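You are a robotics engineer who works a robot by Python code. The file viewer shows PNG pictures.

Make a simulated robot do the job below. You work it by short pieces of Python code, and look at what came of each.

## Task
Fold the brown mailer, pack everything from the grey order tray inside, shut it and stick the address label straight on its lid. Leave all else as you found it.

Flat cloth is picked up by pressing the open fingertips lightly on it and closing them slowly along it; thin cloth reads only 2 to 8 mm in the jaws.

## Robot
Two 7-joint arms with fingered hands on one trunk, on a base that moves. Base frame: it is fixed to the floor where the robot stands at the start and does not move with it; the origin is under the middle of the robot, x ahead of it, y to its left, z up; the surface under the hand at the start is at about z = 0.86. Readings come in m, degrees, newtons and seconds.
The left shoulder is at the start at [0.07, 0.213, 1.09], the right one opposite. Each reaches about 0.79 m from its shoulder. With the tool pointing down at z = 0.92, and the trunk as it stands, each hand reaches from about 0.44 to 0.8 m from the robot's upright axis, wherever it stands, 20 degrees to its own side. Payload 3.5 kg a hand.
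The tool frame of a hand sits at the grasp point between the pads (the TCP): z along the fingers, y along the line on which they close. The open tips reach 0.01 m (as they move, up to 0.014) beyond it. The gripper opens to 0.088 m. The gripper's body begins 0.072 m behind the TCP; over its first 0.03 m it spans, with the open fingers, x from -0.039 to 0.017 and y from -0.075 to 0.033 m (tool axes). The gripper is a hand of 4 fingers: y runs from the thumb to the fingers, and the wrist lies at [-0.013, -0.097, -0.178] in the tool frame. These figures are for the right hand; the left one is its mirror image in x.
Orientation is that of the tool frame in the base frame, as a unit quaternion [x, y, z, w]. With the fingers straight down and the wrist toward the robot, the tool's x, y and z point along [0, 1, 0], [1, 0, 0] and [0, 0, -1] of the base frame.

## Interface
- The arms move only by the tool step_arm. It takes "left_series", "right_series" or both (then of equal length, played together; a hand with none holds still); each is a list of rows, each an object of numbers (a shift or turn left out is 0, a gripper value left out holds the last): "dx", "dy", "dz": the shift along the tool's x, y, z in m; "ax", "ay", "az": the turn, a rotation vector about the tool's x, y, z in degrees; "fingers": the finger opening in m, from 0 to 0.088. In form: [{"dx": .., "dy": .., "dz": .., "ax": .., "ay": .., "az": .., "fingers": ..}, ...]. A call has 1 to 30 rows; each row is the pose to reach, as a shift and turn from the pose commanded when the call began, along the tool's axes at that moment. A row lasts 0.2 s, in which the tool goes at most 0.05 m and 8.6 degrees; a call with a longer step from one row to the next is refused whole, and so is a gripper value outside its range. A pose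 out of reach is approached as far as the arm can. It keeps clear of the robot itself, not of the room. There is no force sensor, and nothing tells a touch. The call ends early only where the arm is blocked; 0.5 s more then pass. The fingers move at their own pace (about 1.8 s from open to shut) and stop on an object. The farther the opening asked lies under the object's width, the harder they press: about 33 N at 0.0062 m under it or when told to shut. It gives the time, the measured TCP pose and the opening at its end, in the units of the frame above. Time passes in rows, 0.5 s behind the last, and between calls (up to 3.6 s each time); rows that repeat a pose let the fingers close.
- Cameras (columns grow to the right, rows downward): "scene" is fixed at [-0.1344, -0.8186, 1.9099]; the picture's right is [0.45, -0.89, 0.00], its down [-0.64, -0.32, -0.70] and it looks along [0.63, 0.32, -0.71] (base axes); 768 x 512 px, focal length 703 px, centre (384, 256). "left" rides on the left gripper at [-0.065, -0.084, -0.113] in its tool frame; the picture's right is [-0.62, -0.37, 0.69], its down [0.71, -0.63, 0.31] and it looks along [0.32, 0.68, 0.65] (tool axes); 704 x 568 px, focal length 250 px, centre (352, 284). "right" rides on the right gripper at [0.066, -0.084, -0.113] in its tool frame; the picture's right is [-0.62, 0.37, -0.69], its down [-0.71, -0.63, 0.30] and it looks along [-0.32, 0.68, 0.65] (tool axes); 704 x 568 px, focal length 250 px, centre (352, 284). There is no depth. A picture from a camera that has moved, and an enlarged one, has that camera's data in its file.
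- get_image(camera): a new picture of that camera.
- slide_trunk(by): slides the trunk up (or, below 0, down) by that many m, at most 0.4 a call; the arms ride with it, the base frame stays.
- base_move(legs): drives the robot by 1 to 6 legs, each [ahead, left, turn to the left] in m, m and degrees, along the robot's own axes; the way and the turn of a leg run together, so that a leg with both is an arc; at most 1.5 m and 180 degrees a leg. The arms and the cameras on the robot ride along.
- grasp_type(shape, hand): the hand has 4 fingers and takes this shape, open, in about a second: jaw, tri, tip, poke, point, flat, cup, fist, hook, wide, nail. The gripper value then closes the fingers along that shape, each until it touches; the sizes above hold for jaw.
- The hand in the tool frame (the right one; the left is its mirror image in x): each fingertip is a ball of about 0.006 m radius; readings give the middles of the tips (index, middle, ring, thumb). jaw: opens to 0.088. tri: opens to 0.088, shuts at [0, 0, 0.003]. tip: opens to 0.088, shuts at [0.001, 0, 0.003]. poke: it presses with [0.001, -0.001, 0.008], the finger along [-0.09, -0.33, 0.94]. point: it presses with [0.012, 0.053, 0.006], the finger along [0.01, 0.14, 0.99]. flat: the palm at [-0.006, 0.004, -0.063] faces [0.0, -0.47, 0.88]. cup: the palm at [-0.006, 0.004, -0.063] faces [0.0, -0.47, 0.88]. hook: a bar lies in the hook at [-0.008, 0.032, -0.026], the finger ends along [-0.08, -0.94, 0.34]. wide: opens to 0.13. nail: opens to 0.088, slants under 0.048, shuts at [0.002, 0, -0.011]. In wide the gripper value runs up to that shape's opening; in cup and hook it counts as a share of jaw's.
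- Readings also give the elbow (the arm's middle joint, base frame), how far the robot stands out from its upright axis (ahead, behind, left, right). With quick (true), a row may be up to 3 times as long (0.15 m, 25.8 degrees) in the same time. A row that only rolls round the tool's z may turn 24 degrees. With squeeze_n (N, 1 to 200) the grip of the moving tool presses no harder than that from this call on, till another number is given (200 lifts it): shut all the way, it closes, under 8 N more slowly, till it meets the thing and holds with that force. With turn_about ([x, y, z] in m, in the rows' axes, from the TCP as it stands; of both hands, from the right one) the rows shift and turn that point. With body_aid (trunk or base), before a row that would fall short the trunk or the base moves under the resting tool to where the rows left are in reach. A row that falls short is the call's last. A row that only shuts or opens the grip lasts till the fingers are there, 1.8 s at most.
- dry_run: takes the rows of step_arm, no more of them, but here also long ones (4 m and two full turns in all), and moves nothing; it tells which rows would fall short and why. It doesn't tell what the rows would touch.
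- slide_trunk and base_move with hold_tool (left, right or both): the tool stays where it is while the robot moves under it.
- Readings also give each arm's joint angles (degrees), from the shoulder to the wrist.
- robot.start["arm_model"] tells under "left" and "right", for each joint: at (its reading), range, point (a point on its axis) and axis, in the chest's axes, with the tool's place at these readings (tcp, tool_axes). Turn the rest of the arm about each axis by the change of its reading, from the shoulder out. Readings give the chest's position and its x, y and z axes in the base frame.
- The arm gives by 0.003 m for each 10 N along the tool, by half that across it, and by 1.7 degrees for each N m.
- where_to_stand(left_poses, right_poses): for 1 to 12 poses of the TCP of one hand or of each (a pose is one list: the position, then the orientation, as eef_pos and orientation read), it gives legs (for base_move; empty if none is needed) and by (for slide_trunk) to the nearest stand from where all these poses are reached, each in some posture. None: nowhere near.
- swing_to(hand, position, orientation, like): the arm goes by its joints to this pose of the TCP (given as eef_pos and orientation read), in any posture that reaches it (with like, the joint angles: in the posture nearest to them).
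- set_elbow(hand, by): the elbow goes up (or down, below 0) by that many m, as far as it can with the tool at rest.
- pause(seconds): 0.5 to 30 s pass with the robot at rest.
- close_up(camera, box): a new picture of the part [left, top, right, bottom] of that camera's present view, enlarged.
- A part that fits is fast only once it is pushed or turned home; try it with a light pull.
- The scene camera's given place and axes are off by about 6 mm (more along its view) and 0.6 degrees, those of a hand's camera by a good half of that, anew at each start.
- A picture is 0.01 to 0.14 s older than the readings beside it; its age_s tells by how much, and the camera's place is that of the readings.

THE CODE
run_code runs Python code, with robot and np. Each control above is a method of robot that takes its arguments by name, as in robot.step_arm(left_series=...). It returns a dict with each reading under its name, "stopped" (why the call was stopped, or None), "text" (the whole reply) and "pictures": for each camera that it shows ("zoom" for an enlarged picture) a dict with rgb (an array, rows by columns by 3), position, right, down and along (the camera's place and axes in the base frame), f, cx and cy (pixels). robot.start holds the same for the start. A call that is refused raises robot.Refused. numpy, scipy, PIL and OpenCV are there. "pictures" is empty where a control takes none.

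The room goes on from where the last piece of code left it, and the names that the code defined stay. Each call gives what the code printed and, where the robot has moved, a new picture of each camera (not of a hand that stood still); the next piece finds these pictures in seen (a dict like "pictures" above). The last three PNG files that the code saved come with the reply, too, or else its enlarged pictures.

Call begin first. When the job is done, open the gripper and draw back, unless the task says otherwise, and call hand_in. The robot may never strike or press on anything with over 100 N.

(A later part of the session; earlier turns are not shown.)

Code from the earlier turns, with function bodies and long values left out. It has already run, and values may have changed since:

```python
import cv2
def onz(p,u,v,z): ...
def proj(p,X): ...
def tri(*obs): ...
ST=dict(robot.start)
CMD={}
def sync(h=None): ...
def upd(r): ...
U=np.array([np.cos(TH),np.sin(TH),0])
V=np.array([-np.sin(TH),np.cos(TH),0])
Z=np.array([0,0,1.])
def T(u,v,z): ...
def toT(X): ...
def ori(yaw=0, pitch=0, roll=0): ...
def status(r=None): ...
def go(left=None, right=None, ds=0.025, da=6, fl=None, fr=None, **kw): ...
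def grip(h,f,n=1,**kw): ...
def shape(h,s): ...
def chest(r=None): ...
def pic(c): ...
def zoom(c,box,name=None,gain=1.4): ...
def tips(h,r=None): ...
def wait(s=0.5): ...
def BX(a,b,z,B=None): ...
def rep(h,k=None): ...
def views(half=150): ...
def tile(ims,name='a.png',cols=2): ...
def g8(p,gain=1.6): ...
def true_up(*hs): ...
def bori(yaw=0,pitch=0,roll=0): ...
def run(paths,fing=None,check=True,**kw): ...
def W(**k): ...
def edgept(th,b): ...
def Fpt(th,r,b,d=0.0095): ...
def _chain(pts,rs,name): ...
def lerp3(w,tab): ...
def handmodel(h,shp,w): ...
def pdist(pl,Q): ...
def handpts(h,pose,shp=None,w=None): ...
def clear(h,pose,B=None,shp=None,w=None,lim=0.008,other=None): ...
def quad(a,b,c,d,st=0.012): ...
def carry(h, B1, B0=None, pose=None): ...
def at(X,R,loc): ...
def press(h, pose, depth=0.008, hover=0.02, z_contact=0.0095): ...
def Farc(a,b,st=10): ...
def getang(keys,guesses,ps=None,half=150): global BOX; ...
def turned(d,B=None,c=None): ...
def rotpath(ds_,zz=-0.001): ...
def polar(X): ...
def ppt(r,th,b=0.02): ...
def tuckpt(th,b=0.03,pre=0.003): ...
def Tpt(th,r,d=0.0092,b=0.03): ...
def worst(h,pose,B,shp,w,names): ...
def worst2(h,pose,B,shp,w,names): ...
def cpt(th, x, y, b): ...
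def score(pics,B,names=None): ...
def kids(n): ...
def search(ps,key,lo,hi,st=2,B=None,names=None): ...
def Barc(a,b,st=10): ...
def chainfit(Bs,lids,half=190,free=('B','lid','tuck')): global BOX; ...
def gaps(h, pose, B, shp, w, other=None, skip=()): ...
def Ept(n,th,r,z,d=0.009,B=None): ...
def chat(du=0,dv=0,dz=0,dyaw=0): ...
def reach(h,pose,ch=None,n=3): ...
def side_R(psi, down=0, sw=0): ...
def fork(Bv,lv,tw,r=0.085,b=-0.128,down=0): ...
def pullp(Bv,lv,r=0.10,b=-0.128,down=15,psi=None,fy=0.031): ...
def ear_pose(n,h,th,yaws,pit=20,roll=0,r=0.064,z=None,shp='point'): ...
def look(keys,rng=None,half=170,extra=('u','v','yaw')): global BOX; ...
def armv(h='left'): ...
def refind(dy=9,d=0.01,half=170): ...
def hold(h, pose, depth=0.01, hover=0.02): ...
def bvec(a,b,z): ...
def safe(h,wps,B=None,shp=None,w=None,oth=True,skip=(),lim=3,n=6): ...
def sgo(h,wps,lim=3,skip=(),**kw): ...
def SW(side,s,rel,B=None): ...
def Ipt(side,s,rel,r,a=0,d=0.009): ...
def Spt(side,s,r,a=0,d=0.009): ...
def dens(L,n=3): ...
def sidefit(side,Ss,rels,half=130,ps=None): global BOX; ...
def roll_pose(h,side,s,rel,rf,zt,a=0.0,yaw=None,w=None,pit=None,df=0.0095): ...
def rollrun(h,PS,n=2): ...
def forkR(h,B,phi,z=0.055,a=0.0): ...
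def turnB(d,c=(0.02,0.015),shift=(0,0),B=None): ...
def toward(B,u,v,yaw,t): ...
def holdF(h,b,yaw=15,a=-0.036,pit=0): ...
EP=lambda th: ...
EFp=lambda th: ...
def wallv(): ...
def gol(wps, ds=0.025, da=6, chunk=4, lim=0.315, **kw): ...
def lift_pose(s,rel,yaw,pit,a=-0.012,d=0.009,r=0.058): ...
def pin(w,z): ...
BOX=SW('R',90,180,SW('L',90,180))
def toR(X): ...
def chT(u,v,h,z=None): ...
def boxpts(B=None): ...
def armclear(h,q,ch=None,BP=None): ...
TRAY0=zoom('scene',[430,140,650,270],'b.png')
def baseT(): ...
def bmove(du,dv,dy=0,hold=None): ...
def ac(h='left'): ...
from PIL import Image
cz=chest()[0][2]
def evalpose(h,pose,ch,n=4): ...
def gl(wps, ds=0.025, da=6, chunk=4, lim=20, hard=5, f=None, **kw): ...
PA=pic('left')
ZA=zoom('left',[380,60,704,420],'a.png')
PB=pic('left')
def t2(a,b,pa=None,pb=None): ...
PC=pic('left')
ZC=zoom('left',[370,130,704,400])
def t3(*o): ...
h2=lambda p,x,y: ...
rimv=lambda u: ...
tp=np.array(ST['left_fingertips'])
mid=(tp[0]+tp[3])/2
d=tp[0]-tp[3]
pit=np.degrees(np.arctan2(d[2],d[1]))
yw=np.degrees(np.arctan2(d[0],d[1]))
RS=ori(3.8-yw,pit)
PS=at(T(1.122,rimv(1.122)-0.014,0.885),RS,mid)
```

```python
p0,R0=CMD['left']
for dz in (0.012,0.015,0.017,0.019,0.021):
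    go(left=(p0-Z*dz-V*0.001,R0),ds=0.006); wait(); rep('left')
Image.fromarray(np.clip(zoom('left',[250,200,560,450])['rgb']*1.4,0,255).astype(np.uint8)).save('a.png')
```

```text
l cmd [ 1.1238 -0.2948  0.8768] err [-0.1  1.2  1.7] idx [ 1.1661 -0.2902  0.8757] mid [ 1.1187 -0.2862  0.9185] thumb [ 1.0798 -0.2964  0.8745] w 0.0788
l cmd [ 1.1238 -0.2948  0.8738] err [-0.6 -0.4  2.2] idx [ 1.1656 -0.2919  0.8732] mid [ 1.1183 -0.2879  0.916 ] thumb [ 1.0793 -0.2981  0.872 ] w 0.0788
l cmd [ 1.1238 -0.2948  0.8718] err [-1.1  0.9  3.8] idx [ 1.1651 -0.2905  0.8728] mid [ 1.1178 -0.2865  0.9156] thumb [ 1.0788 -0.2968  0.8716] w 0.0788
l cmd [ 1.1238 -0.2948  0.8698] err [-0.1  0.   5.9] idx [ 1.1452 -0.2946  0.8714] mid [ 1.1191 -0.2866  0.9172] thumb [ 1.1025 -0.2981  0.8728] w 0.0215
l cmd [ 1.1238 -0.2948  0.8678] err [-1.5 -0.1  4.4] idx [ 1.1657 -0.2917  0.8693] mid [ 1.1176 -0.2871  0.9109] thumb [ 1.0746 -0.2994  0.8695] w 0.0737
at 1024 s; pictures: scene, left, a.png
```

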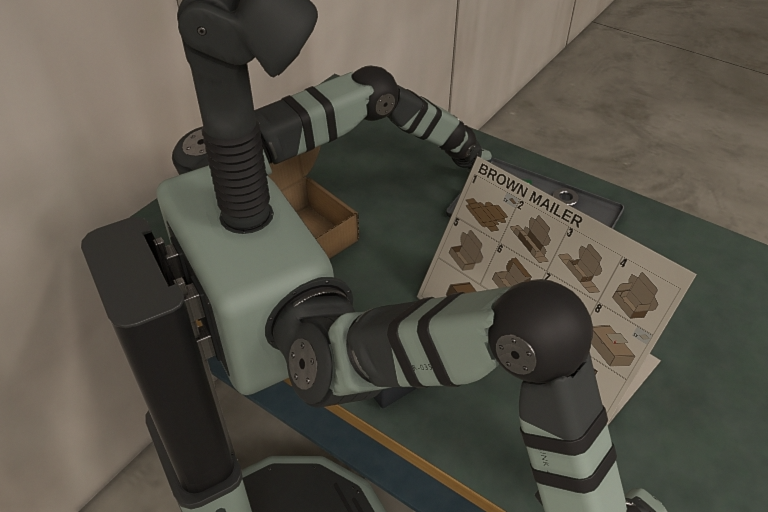

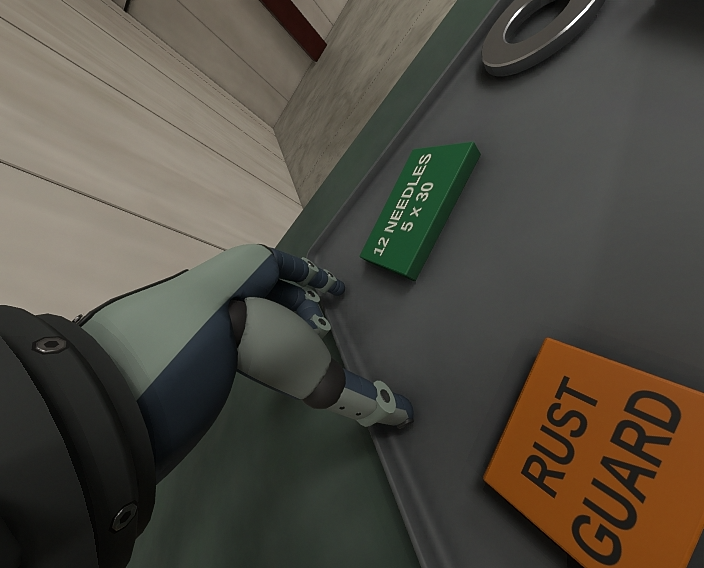

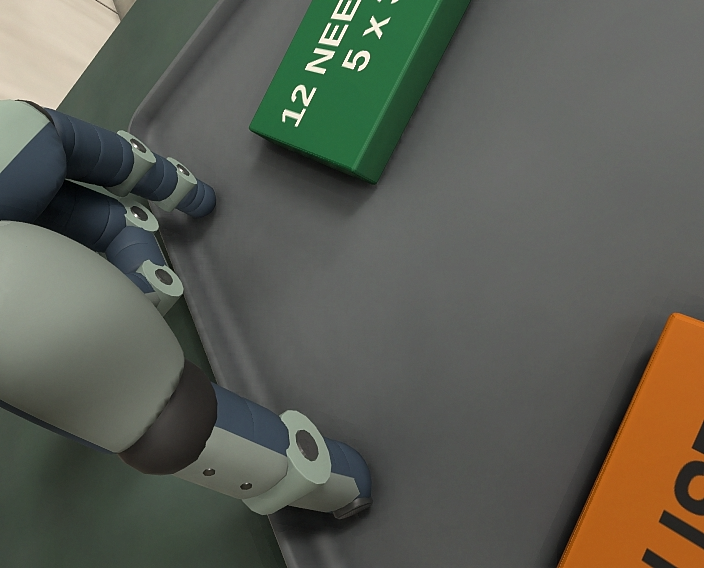

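```python
p0,R0=CMD['left']
go(left=(p0+Z*0.002,R0),ds=0.006); wait(); rep('left')
go(left=(p0+Z*0.002+V*0.012,R0),ds=0.004); wait(); rep('left')
go(left=(p0+Z*0.002+V*0.022,R0),ds=0.004); wait(); rep('left')
z1=zoom('scene',[430,140,650,270])
tile([np.clip(x['rgb']*1.4,0,255).astype(np.uint8) for x in (TRAY0,z1,zoom('left',[250,200,560,450]))])
```

```text
l cmd [ 1.1238 -0.2948  0.8698] err [-0.1 -0.3  3. ] idx [ 1.167  -0.2918  0.8696] mid [ 1.1192 -0.2873  0.9115] thumb [ 1.0799 -0.2976  0.8685] w 0.0757
l cmd [ 1.1238 -0.2828  0.8698] err [-0.2 -2.1  2.6] idx [ 1.1664 -0.2814  0.8688] mid [ 1.1189 -0.2769  0.9111] thumb [ 1.081  -0.2878  0.8685] w 0.0738
l cmd [ 1.1238 -0.2728  0.8698] err [ 0.5 -5.   2.7] idx [ 1.1673 -0.2745  0.871 ] mid [ 1.1196 -0.2699  0.9112] thumb [ 1.0804 -0.2811  0.8697] w 0.0722
at 1029 s; pictures: scene, left, a.png
```

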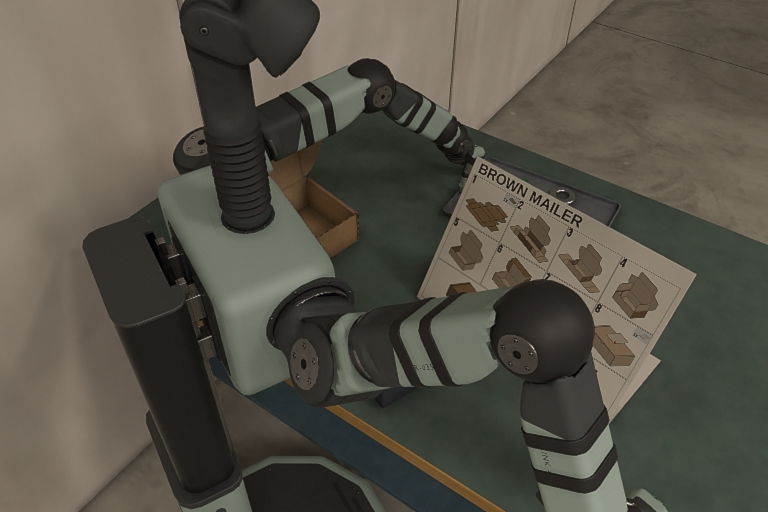

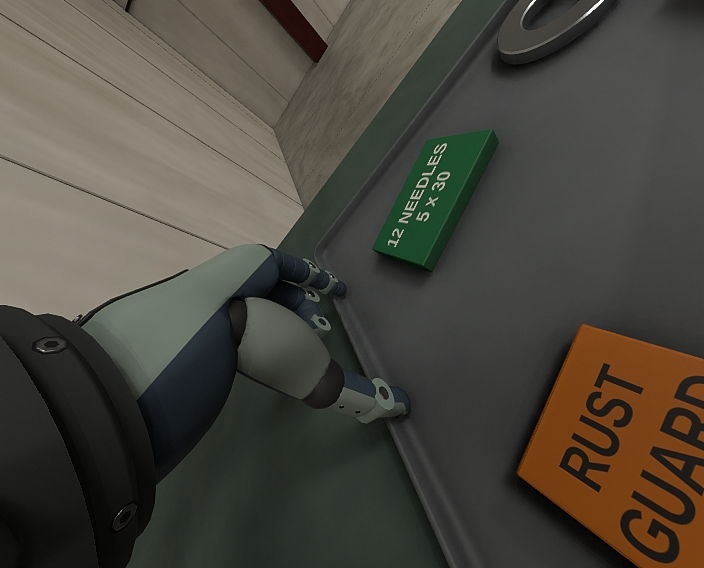

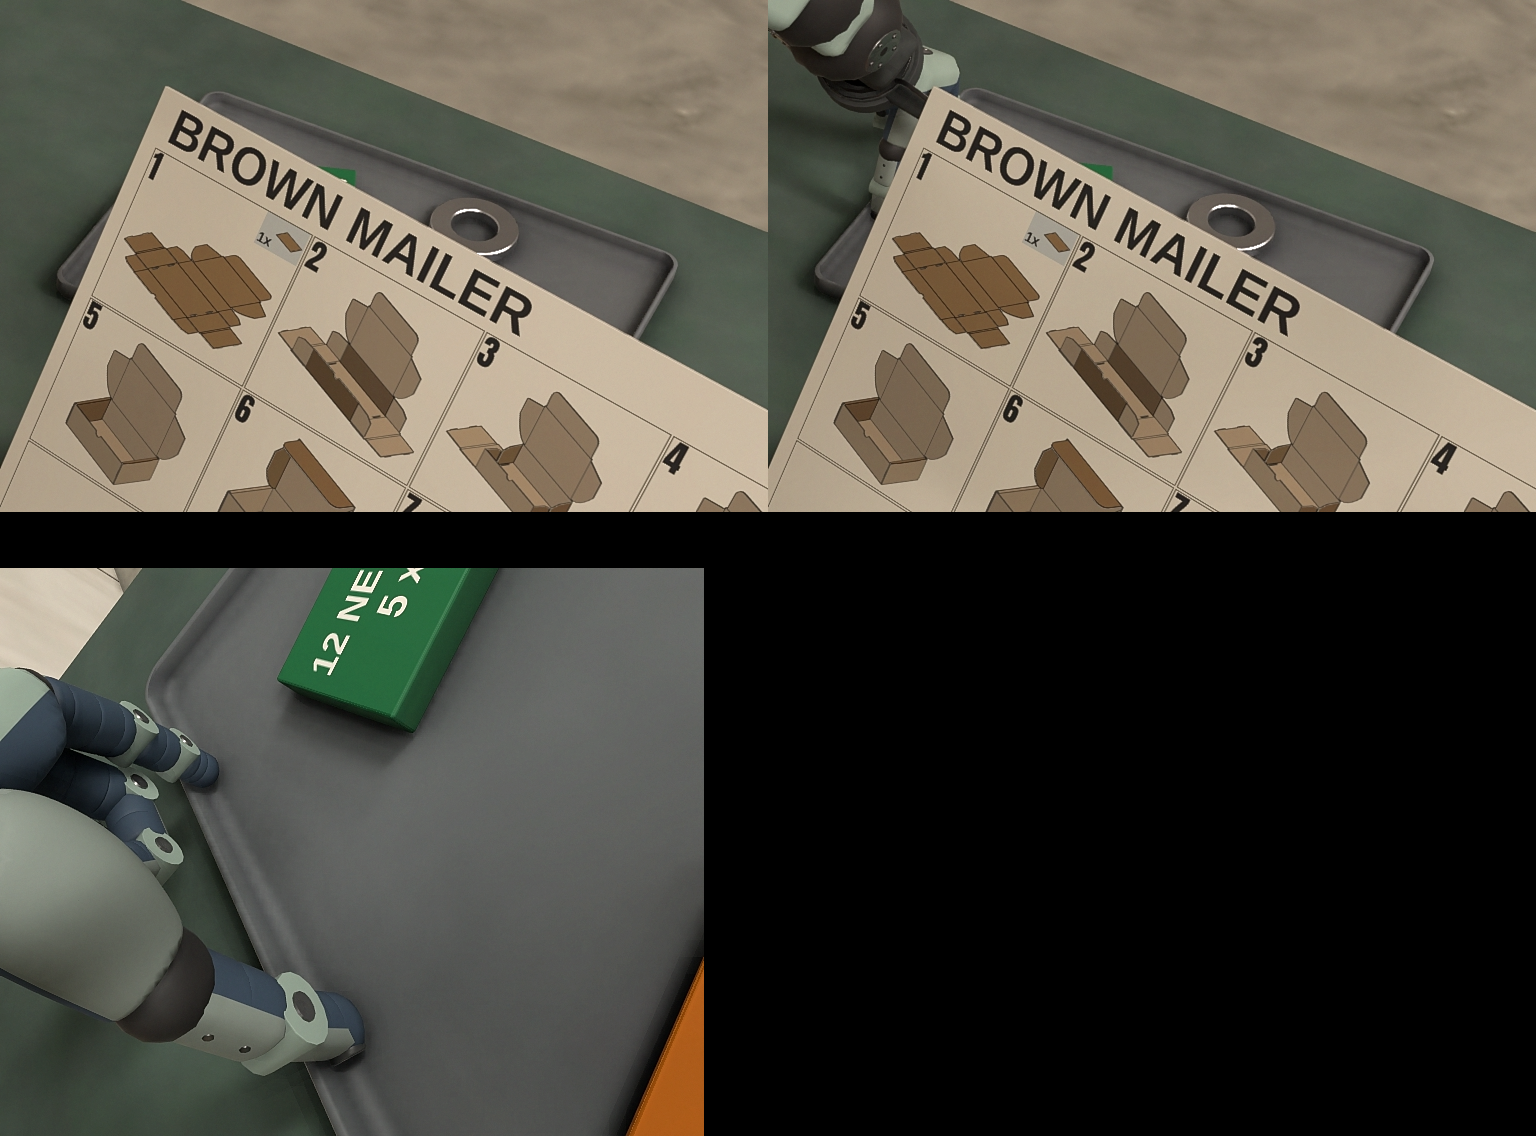

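```python
p0,R0=CMD['left']
for d in (0.04,0.10,0.17):
    print(gl((p0+V*d+Z*0.0005,R0),ds=0.008,chunk=10)); wait(); rep('left')
```

```text
{'CARD': 118, 'DISP': 253, 'BOX': 80, 'WALL': 385}
l cmd [ 1.1238 -0.2328  0.8703] err [-2.  -4.7  0.9] idx [ 1.1665 -0.2341  0.871 ] mid [ 1.1171 -0.2296  0.9099] thumb [ 1.0768 -0.2423  0.8689] w 0.0697
{'CARD': 174, 'DISP': 253, 'BOX': 80, 'WALL': 384}
l cmd [ 1.1238 -0.1728  0.8703] err [-0.5 -4.1  2.5] idx [ 1.1661 -0.1739  0.8707] mid [ 1.1186 -0.169   0.9115] thumb [ 1.0794 -0.1811  0.8694] w 0.0749
{'CARD': 234, 'DISP': 253, 'BOX': 68, 'WALL': 384}
l cmd [ 1.1238 -0.1028  0.8703] err [-0.  -4.7  3.5] idx [ 1.1661 -0.1052  0.8713] mid [ 1.1191 -0.0995  0.9125] thumb [ 1.0797 -0.1124  0.87  ] w 0.0728
at 1036 s; pictures: scene, left
```

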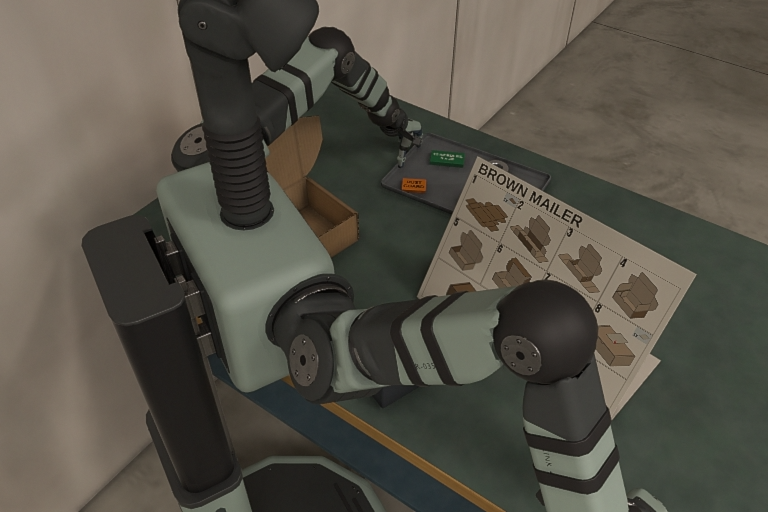

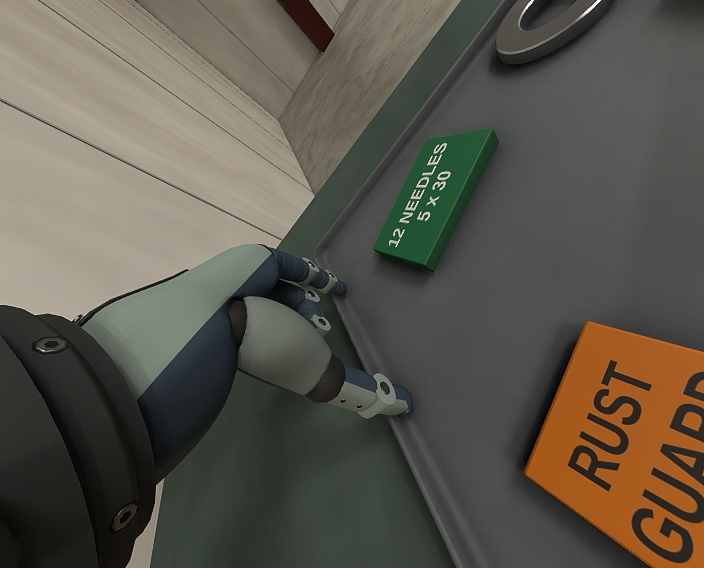

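```python
p0,R0=CMD['left']
go(left=(p0-V*0.008+Z*0.002,R0),ds=0.004); wait(); sync('left'); p0,R0=CMD['left']
print(gl((p0+Z*0.07,R0),ds=0.012))
shape('left','jaw'); grip('left',0.075)
print(gl((T(1.11,-0.27,0.97),ori(-60,0)))); true_up('left')
PD=pic('left'); Image.fromarray(np.clip(PD['rgb']*1.4,0,255).astype(np.uint8)).resize((1408,1136),Image.BICUBIC).save('b.png'); status()
TRAY1=zoom('scene',[370,110,590,240],'a.png')
```

```text
{'CARD': 238, 'DISP': 253, 'BOX': 80, 'WALL': 383}
{'CARD': 226, 'DISP': 253, 'BOX': 79, 'WALL': 383}
L T [ 1.1105 -0.2697  0.9701] err [0.5 0.3 0. ] deg 0.2 w 0.0743 q [110.2, 20.1, -10.5, 54.4, -37.8, -25.8, -31.4] elb [ 0.83 -0.13  1.29]
R T [ 0.479  -0.8675  0.9918] err [ 1.5 -0.7 -0.2] deg 0.1 w 0.0575 q [153.0, 36.1, -64.7, 114.8, -48.1, -9.0, -65.7] elb [ 0.38 -0.72  1.42]
at 1047 s; pictures: scene, left, b.png, a.png
```

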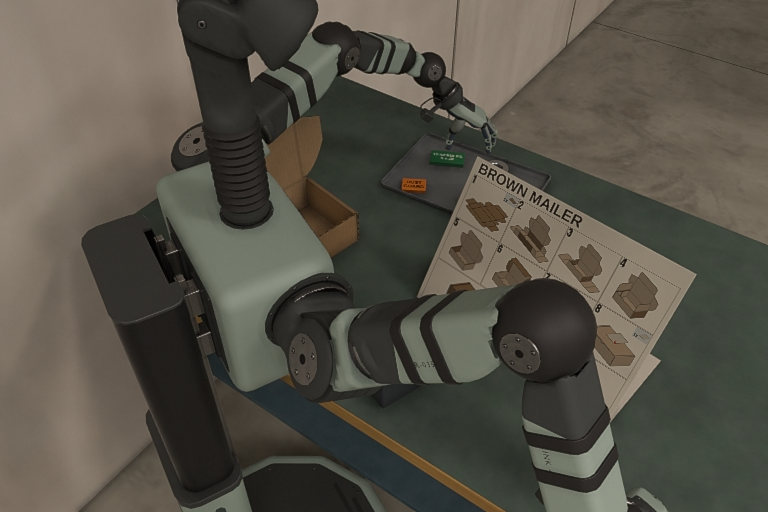

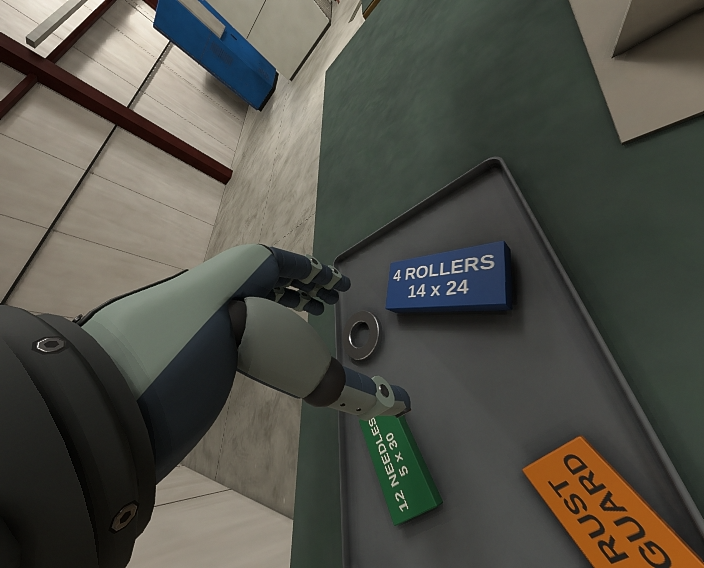

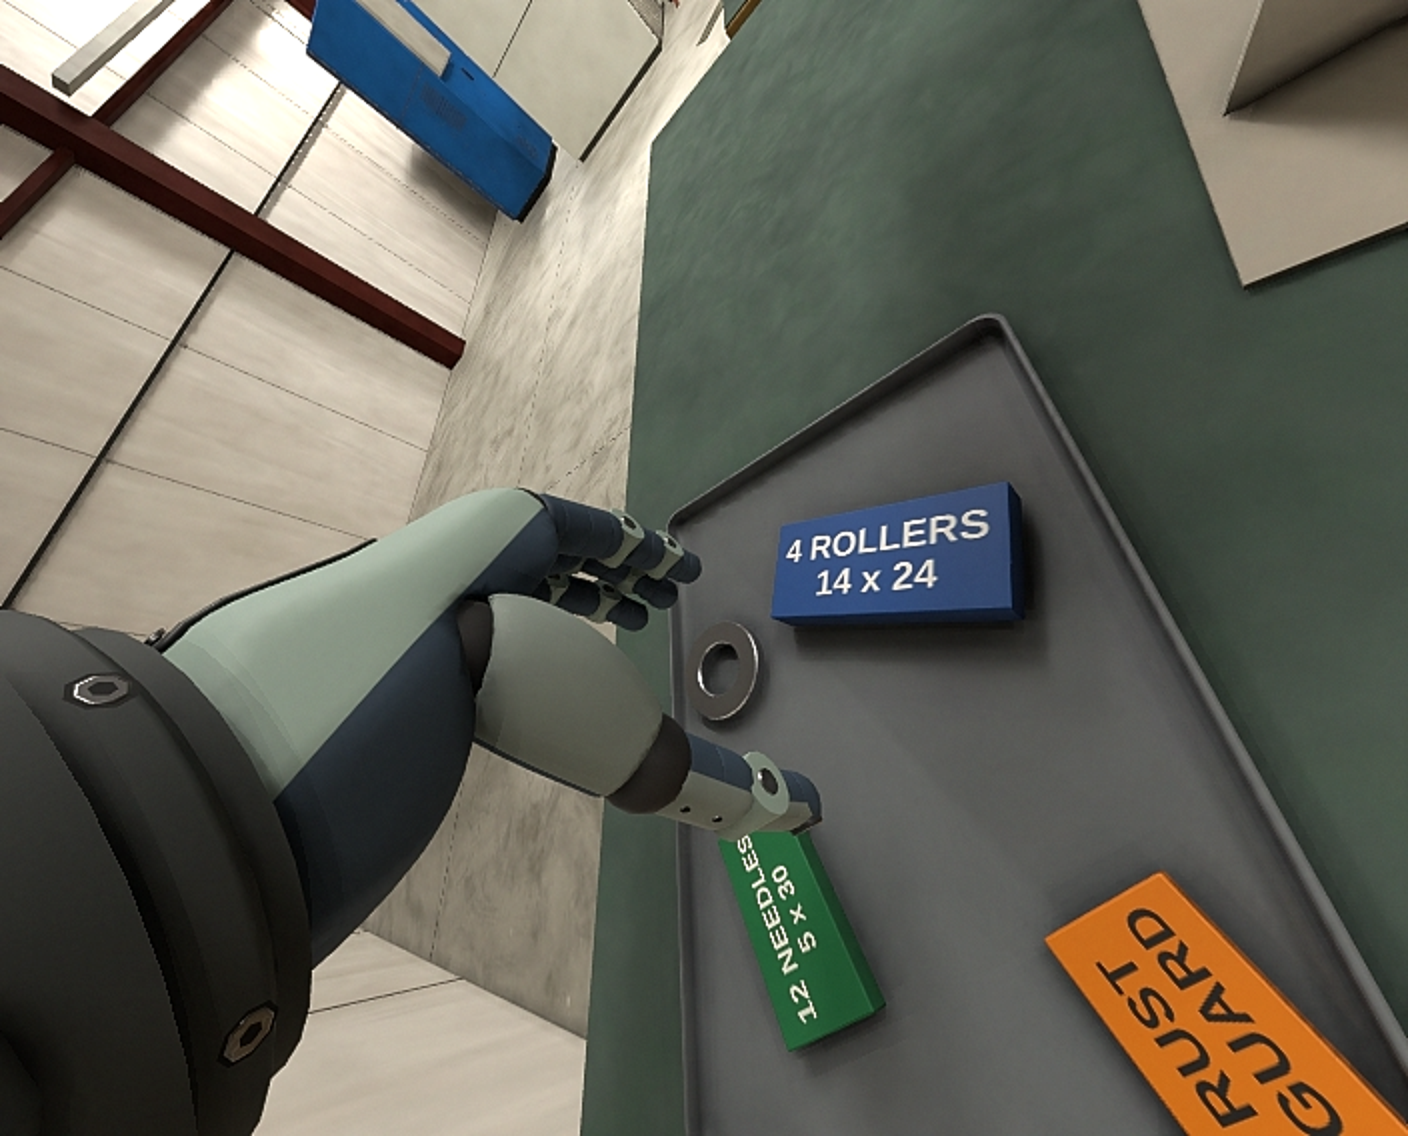

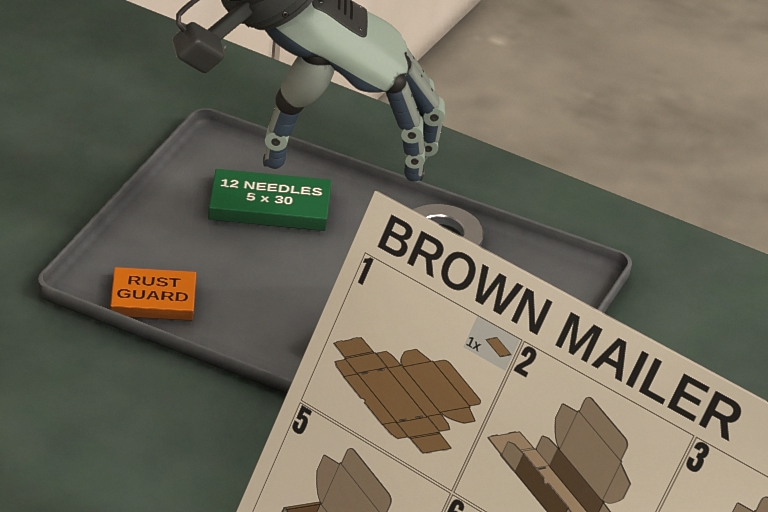

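```python
def rect(p,pts,z,s=2):
    X=np.array([toT(onz(p,x/s,y/s,z))[:2] for x,y in pts]); c=X.mean(0)
    e1=(X[1]-X[0]+X[2]-X[3])/2; e2=(X[3]-X[0]+X[2]-X[1])/2
    print('c',c.round(4),'e1 %.4f yaw %.1f'%(np.linalg.norm(e1),np.degrees(np.arctan2(e1[1],e1[0]))),'e2 %.4f yaw %.1f'%(np.linalg.norm(e2),np.degrees(np.arctan2(e2[1],e2[0]))))
    return c
for z in (0.879,0.882): cb=rect(PD,[(772,617),(1012,607),(1007,482),(781,526)],z)
print('ring',toT(onz(PD,723/2,670/2,0.868)))
print('tray NR',toT(onz(PD,992/2,318/2,0.872)),'FR',toT(onz(PD,670/2,519/2,0.872)))
ch=chest()
print(evalpose('left',(T(cb[0],cb[1],0.875),ori(-102)),ch))
for base in [(0.17,-0.29,-25),(0.2,-0.35,-10),(0.22,-0.4,0)]:
    ch2=chT(*base,cz); print(base)
    for yw in (-90,-70,-45,0):
        for a,b in ((0.012,-0.05),):
            pose=(BX(a,b,0.012),bori(yw)); print('  ',yw,gaps('left',pose,BOX,'jaw',0.065,skip=[k+'tip-base' for k in ('idx','mid','ring','thumb')]+['idxtip-table','midtip-table','ringtip-table','thumbtip-table']),evalpose('left',pose,ch2,2))
```

```text
c [ 1.0917 -0.3334] e1 0.1093 yaw 167.3 e2 0.0510 yaw -101.8
c [ 1.0905 -0.3319] e1 0.1077 yaw 167.3 e2 0.0502 yaw -101.8
ring [ 1.1948 -0.3028  0.868 ]
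tray NR [ 1.0196 -0.4346  0.872 ] FR [ 1.239  -0.4205  0.872 ]
None
(0.17, -0.29, -25)
   -90 (12, 'ring-IR') [(37, [103, 85, 52, 107, 32, 25, -65], [0.5, 0.12, 1.21], {'CARD': 331, 'DISP': 305, 'BOX': -41, 'WALL': 171})]
   -70 (15, 'mid-base') [(33, [123, 22, -22, 111, -4, 28, 5], [0.6, -0.11, 1.34], {'CARD': 303, 'DISP': 273, 'BOX': 13, 'WALL': 383})]
   -45 (12, 'ring-B') [(35, [121, 19, -10, 109, 23, 20, 39], [0.6, -0.14, 1.33], {'CARD': 264, 'DISP': 241, 'BOX': 73, 'WALL': 392})]
   0 (13, 'mid-B') [(38, [114, 15, -1, 92, 44, -15, 75], [0.61, -0.17, 1.3], {'CARD': 189, 'DISP': 200, 'BOX': 71, 'WALL': 392})]
(0.2, -0.35, -10)
   -90 (12, 'ring-IR') [(43, [92, 71, 64, 101, 31, 20, -69], [0.47, 0.1, 1.21], {'CARD': 331, 'DISP': 300, 'BOX': -51, 'WALL': 195})]
   -70 (15, 'mid-base') [(38, [121, 18, -12, 106, -2, 24, -3], [0.57, -0.09, 1.33], {'CARD': 303, 'DISP': 273, 'BOX': 10, 'WALL': 379})]
   -45 (12, 'ring-B') [(38, [119, 15, 0, 104, 25, 19, 30], [0.58, -0.12, 1.33], {'CARD': 264, 'DISP': 241, 'BOX': 69, 'WALL': 410})]
   0 (13, 'mid-B') [(30, [111, 7, 8, 86, 48, -14, 67], [0.59, -0.16, 1.29], {'CARD': 186, 'DISP': 198, 'BOX': 71, 'WALL': 417})]
(0.22, -0.4, 0)
   -90 (12, 'ring-IR') [(47, [77, 64, 85, 93, 37, 16, -80], [0.44, 0.07, 1.18], {'CARD': 331, 'DISP': 291, 'BOX': -41, 'WALL': 223})]
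   -70 (15, 'mid-base') [(45, [114, 42, 24, 99, 21, 21, -32], [0.51, 0.01, 1.28], {'CARD': 303, 'DISP': 273, 'BOX': -6, 'WALL': 285})]
   -45 (12, 'ring-B') [(36, [117, 13, 5, 99, 24, 17, 21], [0.56, -0.12, 1.32], {'CARD': 264, 'DISP': 241, 'BOX': 67, 'WALL': 410})]
   0 (13, 'mid-B') [(26, [108, 3, 12, 80, 50, -13, 60], [0.58, -0.17, 1.28], {'CARD': 184, 'DISP': 197, 'BOX': 71, 'WALL': 451})]
at 1047 s; pictures: none, as the robot has not moved
```

```python
for base in [(0.40,-0.28,-25),(0.40,-0.28,-40),(0.41,-0.28,-45),(0.42,-0.28,-35)]:
    ch2=chT(*base,cz); print(base)
    for ro in (0,10):
        print('  blue',ro,evalpose('left',(T(1.091,-0.3325,0.875),ori(-102,0,ro)),ch2,3), 'up',reach('left',(T(1.091,-0.3325,0.95),ori(-102,0,ro)),ch2))
    print('  ring',evalpose('left',(T(1.195,-0.303,0.875),ori(-20,0,0)),ch2,3))
    print('  green',evalpose('left',(T(1.163,-0.19,0.875),ori(27,0,0)),ch2,3))
```

```text
(0.4, -0.28, -25)
  blue 0 None up (22, [0.85, -0.16, 1.19])
  blue 10 [(31, [85, 24, 59, 33, 29, -48, -132], [0.85, -0.14, 1.17], {'CARD': 154, 'DISP': 246, 'BOX': 39, 'WALL': 382})] up (37, [0.85, -0.14, 1.23])
  ring None
  green [(34, [98, 11, 2, 51, 28, -15, 26], [0.84, -0.19, 1.23], {'CARD': 122, 'DISP': 246, 'BOX': 65, 'WALL': 382})]
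(0.4, -0.28, -40)
  blue 0 [(47, [95, 45, 27, 49, -8, -54, -96], [0.89, -0.15, 1.21], {'CARD': 173, 'DISP': 227, 'BOX': 66, 'WALL': 428})] up (54, [0.89, -0.13, 1.25])
  blue 10 [(58, [100, 52, 34, 64, 5, -38, -114], [0.89, -0.11, 1.23], {'CARD': 177, 'DISP': 227, 'BOX': 56, 'WALL': 405})] up (44, [0.88, -0.08, 1.25])
  ring [(51, [102, 28, -10, 56, -9, -8, -3], [0.88, -0.22, 1.24], {'CARD': 127, 'DISP': 227, 'BOX': 87, 'WALL': 428})]
  green [(50, [109, 27, -10, 72, 21, -4, 31], [0.88, -0.22, 1.27], {'CARD': 123, 'DISP': 227, 'BOX': 87, 'WALL': 428})]
(0.41, -0.28, -45)
  blue 0 [(59, [102, 55, 27, 61, 1, -49, -105], [0.91, -0.14, 1.23], {'CARD': 180, 'DISP': 222, 'BOX': 73, 'WALL': 429})] up (49, [0.9, -0.12, 1.28])
  blue 10 [(54, [111, 48, -3, 70, -30, -31, -91], [0.91, -0.16, 1.26], {'CARD': 182, 'DISP': 222, 'BOX': 99, 'WALL': 445})] up (40, [0.89, -0.11, 1.3])
  ring [(55, [108, 32, -16, 65, -11, -2, -4], [0.9, -0.23, 1.26], {'CARD': 129, 'DISP': 222, 'BOX': 99, 'WALL': 445})]
  green [(54, [114, 31, -17, 80, 18, 0, 33], [0.9, -0.23, 1.29], {'CARD': 125, 'DISP': 222, 'BOX': 99, 'WALL': 445})]
(0.42, -0.28, -35)
  blue 0 [(38, [93, 32, 6, 42, -46, -47, -64], [0.9, -0.16, 1.2], {'CARD': 179, 'DISP': 233, 'BOX': 65, 'WALL': 411})] up (59, [0.89, -0.13, 1.27])
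  blue 10 [(39, [88, 51, 65, 63, 32, -32, -133], [0.89, -0.08, 1.2], {'CARD': 180, 'DISP': 233, 'BOX': 24, 'WALL': 378})] up (39, [0.89, -0.07, 1.23])
  ring [(53, [93, 41, 50, 55, 29, 0, -50], [0.9, -0.13, 1.21], {'CARD': 158, 'DISP': 233, 'BOX': 53, 'WALL': 411})]
  green [(44, [109, 21, -6, 74, 24, -3, 32], [0.89, -0.2, 1.28], {'CARD': 128, 'DISP': 233, 'BOX': 71, 'WALL': 411})]
at 1047 s; pictures: none, as the robot has not moved
```

```python
bmove(0.018,0.0,-15,hold='left'); print(ac(),ac('right'))
RB=ori(-102,0,5); LOCJ=np.array([0.003,0,0.003])
PBL=at(T(1.091,-0.3325,0.8715),RB,LOCJ)
print(gl((PBL[0]+Z*0.07,RB))); true_up('left')
print(gl((PBL[0]+Z*0.03,RB),ds=0.012)); true_up('left'); rep('left'); status()
PE=zoom('left',[250,180,560,480]); 
def mark(p,Xs,gain=1.4,col=(255,255,0)):
    im=np.ascontiguousarray(np.clip(p['rgb']*gain,0,255).astype(np.uint8))
    for X in Xs:
        u,v=proj(p,X); cv2.circle(im,(int(round(u)),int(round(v))),4,col,1,cv2.LINE_AA)
    return im
def tipsat(z,h='left'):
    return [T(t[0],t[1],z) for t in tips(h)]
tile([mark(PE,tipsat(0.8635)+tipsat(0.881)),mark(zoom('scene',[400,90,580,210]),[])])
```

```text
base None [0.405, -0.281, -40.0]
{'CARD': 221, 'DISP': 231, 'BOX': 93, 'WALL': 432} {'CARD': 427, 'DISP': 228, 'BOX': 383, 'WALL': 706}
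{'CARD': 187, 'DISP': 231, 'BOX': 92, 'WALL': 431}
{'CARD': 176, 'DISP': 232, 'BOX': 92, 'WALL': 431}
l cmd [ 1.0878 -0.3318  0.9042] err [-0.4  0.7 -0.5] idx [ 1.073  -0.3726  0.898 ] mid [ 1.0875 -0.3752  0.9004] thumb [ 1.0964 -0.288   0.9022] w 0.0743
L T [ 1.0874 -0.3311  0.9037] err [-0.4  0.7 -0.6] deg 0.7 w 0.0743 q [101.3, 34.6, -14.9, 50.5, -57.5, -32.8, -60.3] elb [ 0.89 -0.18  1.24]
R T [ 0.3394 -0.8728  0.9912] err [-0.4 -0.3 -0.2] deg 0.1 w 0.0575 q [152.9, 36.1, -64.7, 114.7, -48.0, -9.0, -65.6] elb [ 0.28 -0.71  1.41]
at 1057 s; pictures: scene, right, left, a.png
```

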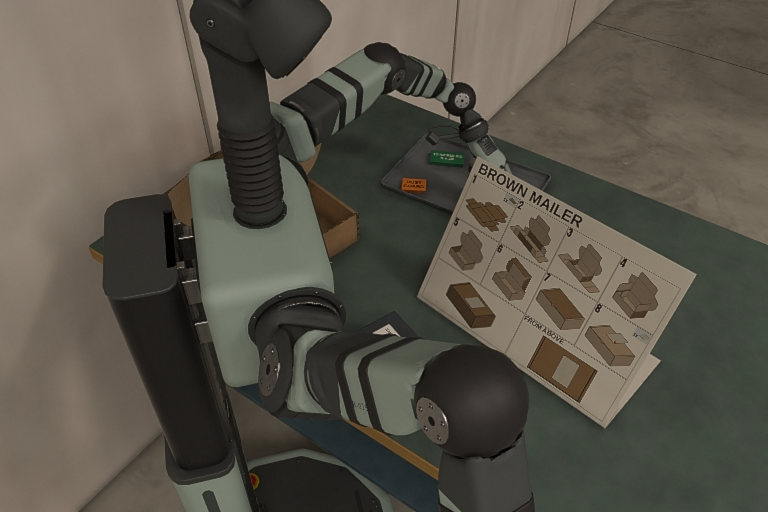

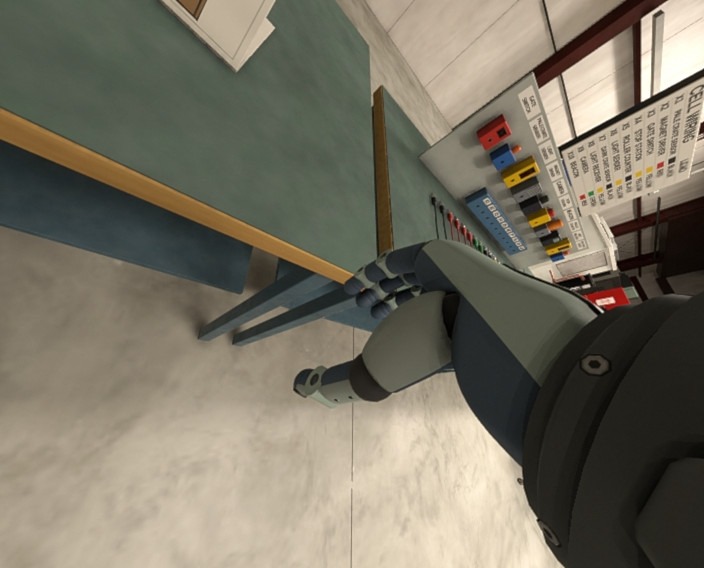

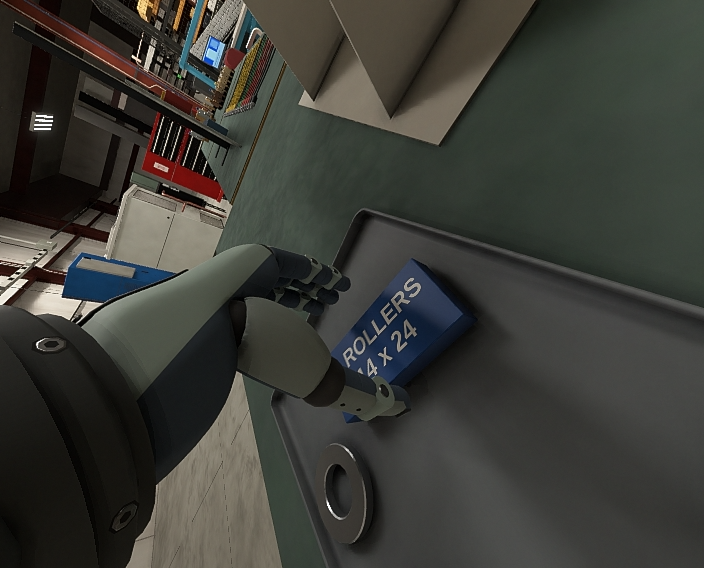

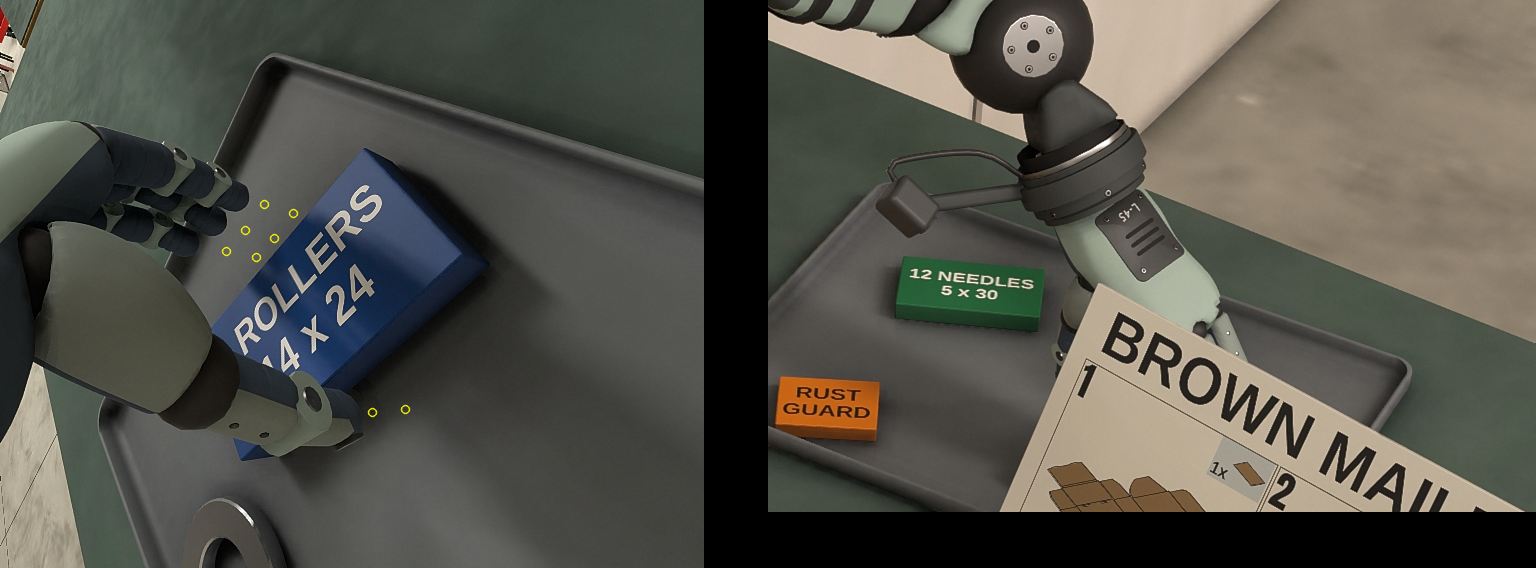

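```python
p0,R0=CMD['left']
go(left=(T(*toT(p0)[:2],0.8765),R0),ds=0.008); wait(); rep('left')
grip('left',0.0,squeeze_n=15); wait(1); rep('left')
go(left=(CMD['left'][0]+Z*0.02,R0),ds=0.006); wait(); rep('left')
print(gl((CMD['left'][0]+Z*0.05,R0),ds=0.012)); wait(); rep('left')
tile([mark(zoom('left',[250,180,560,480]),[]),mark(zoom('scene',[400,90,580,210]),[])])
```

```text
l cmd [ 1.0878 -0.3318  0.8765] err [ 0.6  1.7 -0.2] idx [ 1.074  -0.3716  0.8706] mid [ 1.0885 -0.3743  0.873 ] thumb [ 1.0974 -0.2871  0.8748] w 0.0743
l cmd [ 1.0878 -0.3318  0.8765] err [ 0.6  1.6 -0.2] idx [ 1.0778 -0.3565  0.8727] mid [ 1.0918 -0.3604  0.8736] thumb [ 1.0941 -0.3002  0.875 ] w 0.0444
l cmd [ 1.0878 -0.3318  0.8965] err [ 1.6 -0.2 -1.3] idx [ 1.0788 -0.3583  0.8916] mid [ 1.0934 -0.3622  0.892 ] thumb [ 1.0951 -0.3019  0.8939] w 0.0444
{'CARD': 184, 'DISP': 232, 'BOX': 92, 'WALL': 431}
l cmd [ 1.0878 -0.3318  0.9465] err [ 0.3  0.8 -0.6] idx [ 1.0776 -0.3573  0.9423] mid [ 1.0921 -0.3611  0.9427] thumb [ 1.0951 -0.3007  0.9445] w 0.0439
at 1066 s; pictures: scene, left, a.png
```

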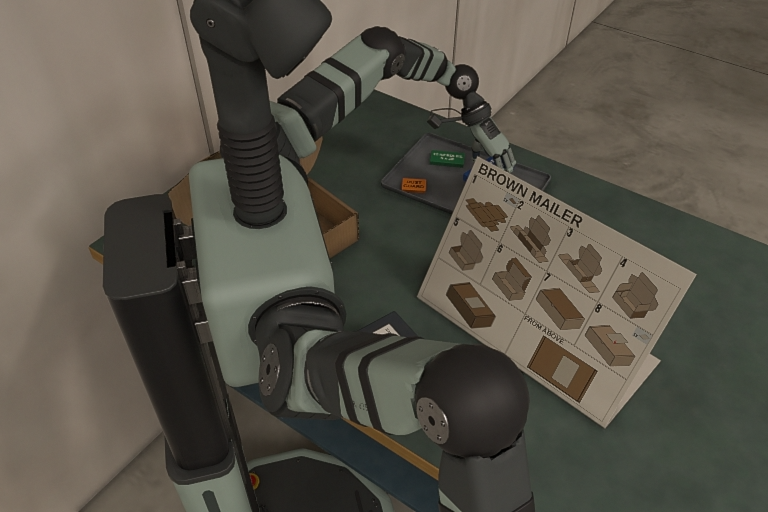

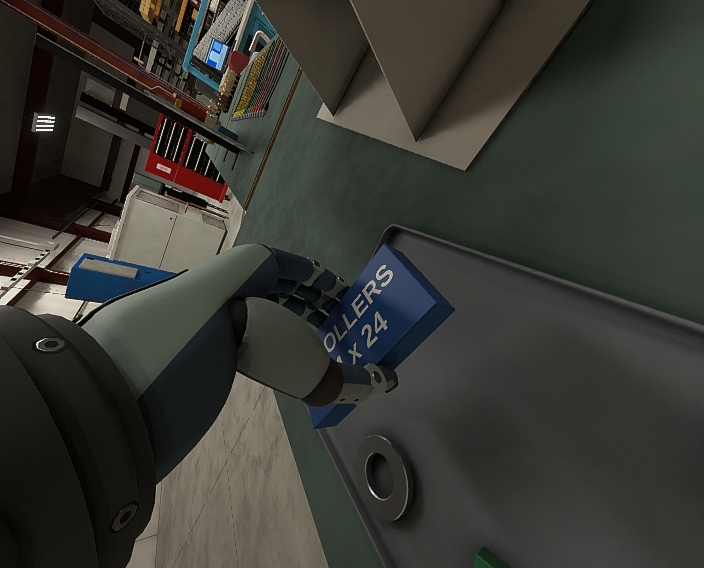

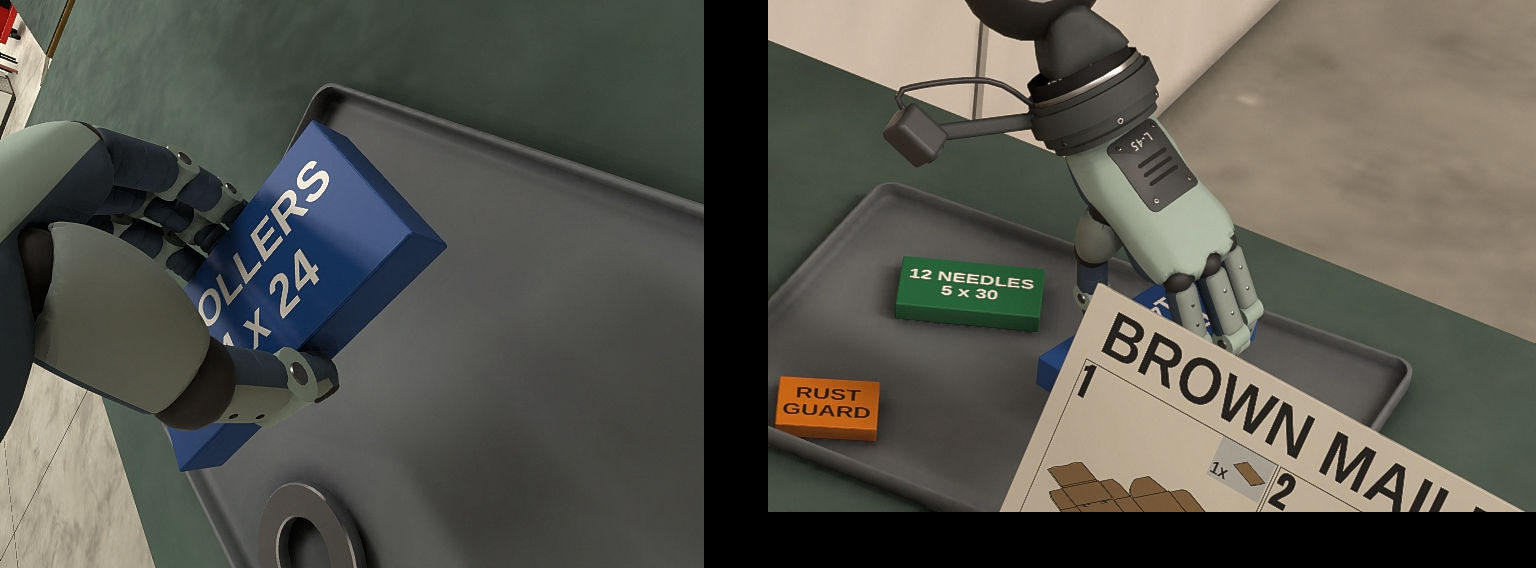

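```python
SK=[k+'-'+o for k in ('idxtip','midtip','ringtip','thumbtip','idx','mid','ring','thumb') for o in ('base','table')]
RPL=bori(0,0,5); PPL=at(BX(0.022,0.03,0.0),RPL,LOCJ); PPL=(T(*toT(PPL[0])[:2],0.8765),RPL)
ch2=chT(0.15,-0.28,-40,cz)
print(gaps('left',PPL,BOX,'jaw',0.062,skip=SK),evalpose('left',PPL,ch2,3),evalpose('left',(PPL[0]+Z*0.1,RPL),ch2,3))
print(gl([(T(1.07,-0.25,1.0),ori(-60,0,5)),(T(1.05,-0.19,1.0),ori(0,0,5)),(T(1.03,-0.16,1.0),ori(45,0,5))],ds=0.02,da=5)); status(); rep('left')
```

```text
(4, 'mid-B') [(28, [108, 5, -43, 114, -2, -8, 94], [0.59, -0.31, 1.29], {'CARD': 235, 'DISP': 209, 'BOX': 73, 'WALL': 428})] None
{'CARD': 118, 'DISP': 232, 'BOX': 92, 'WALL': 431}
L T [ 1.0302 -0.1594  1.0011] err [0.2 0.5 1.1] deg 0.5 w 0.0439 q [134.7, 3.5, -30.1, 112.4, 16.7, -10.7, 56.3] elb [ 0.79 -0.28  1.41]
R T [ 0.3387 -0.8732  0.9911] err [-1.2 -0.7 -0.3] deg 0.1 w 0.0575 q [152.9, 36.1, -64.6, 114.7, -48.0, -9.0, -65.6] elb [ 0.28 -0.71  1.41]
l cmd [ 1.03 -0.16  1.  ] err [0.2 0.6 1.1] idx [ 1.0528 -0.143   0.9973] mid [ 1.0438 -0.1328  0.9981] thumb [ 1.009  -0.1829  0.9982] w 0.0439
at 1076 s; pictures: scene, left
```

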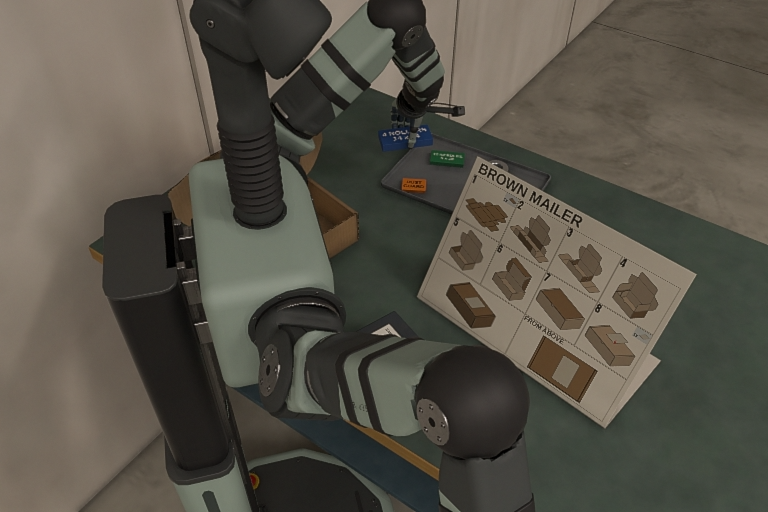

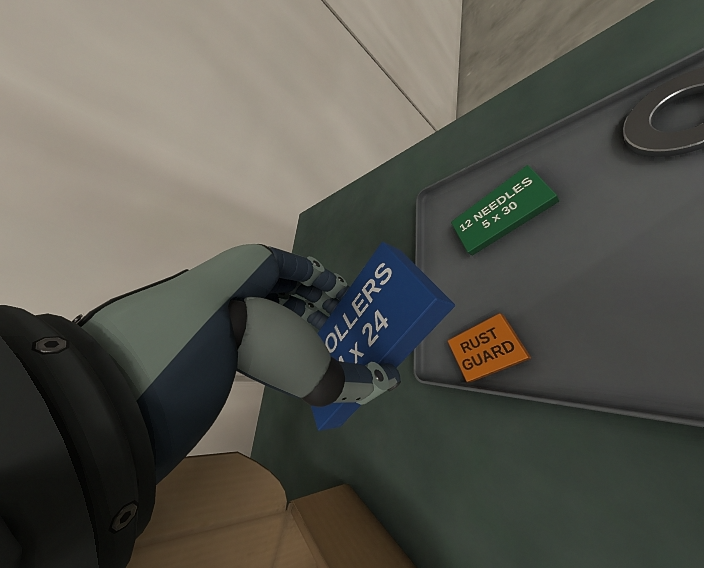

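```python
PPL=at(BX(0.016,0.03,0.0),RPL,LOCJ); PPL=(T(*toT(PPL[0])[:2],0.8765),RPL)
for base in [(0.12,-0.28,-40),(0.12,-0.30,-30),(0.15,-0.33,-20)]:
    ch2=chT(*base,cz); print(base,evalpose('left',PPL,ch2,3),evalpose('left',(PPL[0]+Z*0.09,RPL),ch2,3))
print(safe('left',(CMD['left'][0]-U*0.29,None),n=12))
bmove(-0.285,0.0); print(ac(),ac('right')); status()
```

```text
(0.12, -0.28, -40) [(37, [118, 21, -26, 107, 24, -12, 82], [0.58, -0.23, 1.32], {'CARD': 234, 'DISP': 202, 'BOX': 73, 'WALL': 428})] [(31, [138, 22, -27, 113, 36, -17, 71], [0.55, -0.19, 1.4], {'CARD': 271, 'DISP': 265, 'BOX': 84, 'WALL': 428})]
(0.12, -0.3, -30) [(38, [116, 15, -17, 101, 30, -16, 78], [0.56, -0.21, 1.31], {'CARD': 236, 'DISP': 199, 'BOX': 73, 'WALL': 416})] [(33, [131, 10, -23, 108, 29, -23, 73], [0.53, -0.21, 1.38], {'CARD': 271, 'DISP': 264, 'BOX': 84, 'WALL': 416})]
(0.15, -0.33, -20) [(33, [116, 10, -8, 100, 36, -14, 75], [0.57, -0.19, 1.32], {'CARD': 234, 'DISP': 199, 'BOX': 73, 'WALL': 419})] [(30, [131, 7, -11, 107, 37, -21, 70], [0.53, -0.19, 1.39], {'CARD': 271, 'DISP': 263, 'BOX': 84, 'WALL': 419})]
(30, '')
base None [0.111, -0.276, -39.8]
{'CARD': 239, 'DISP': 245, 'BOX': 161, 'WALL': 429} {'CARD': 679, 'DISP': 420, 'BOX': 567, 'WALL': 705}
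L T [ 0.7394 -0.1553  1.0015] err [0. 0. 0.] deg 0.0 w 0.0439 q [134.6, 3.4, -30.1, 112.4, 16.7, -10.7, 56.2] elb [ 0.5  -0.28  1.41]
R T [ 0.0518 -0.8731  0.9907] err [0. 0. 0.] deg 0.0 w 0.0575 q [152.9, 36.2, -64.6, 114.7, -48.0, -9.0, -65.5] elb [-0.01 -0.71  1.41]
at 1079 s; pictures: scene, right, left
```

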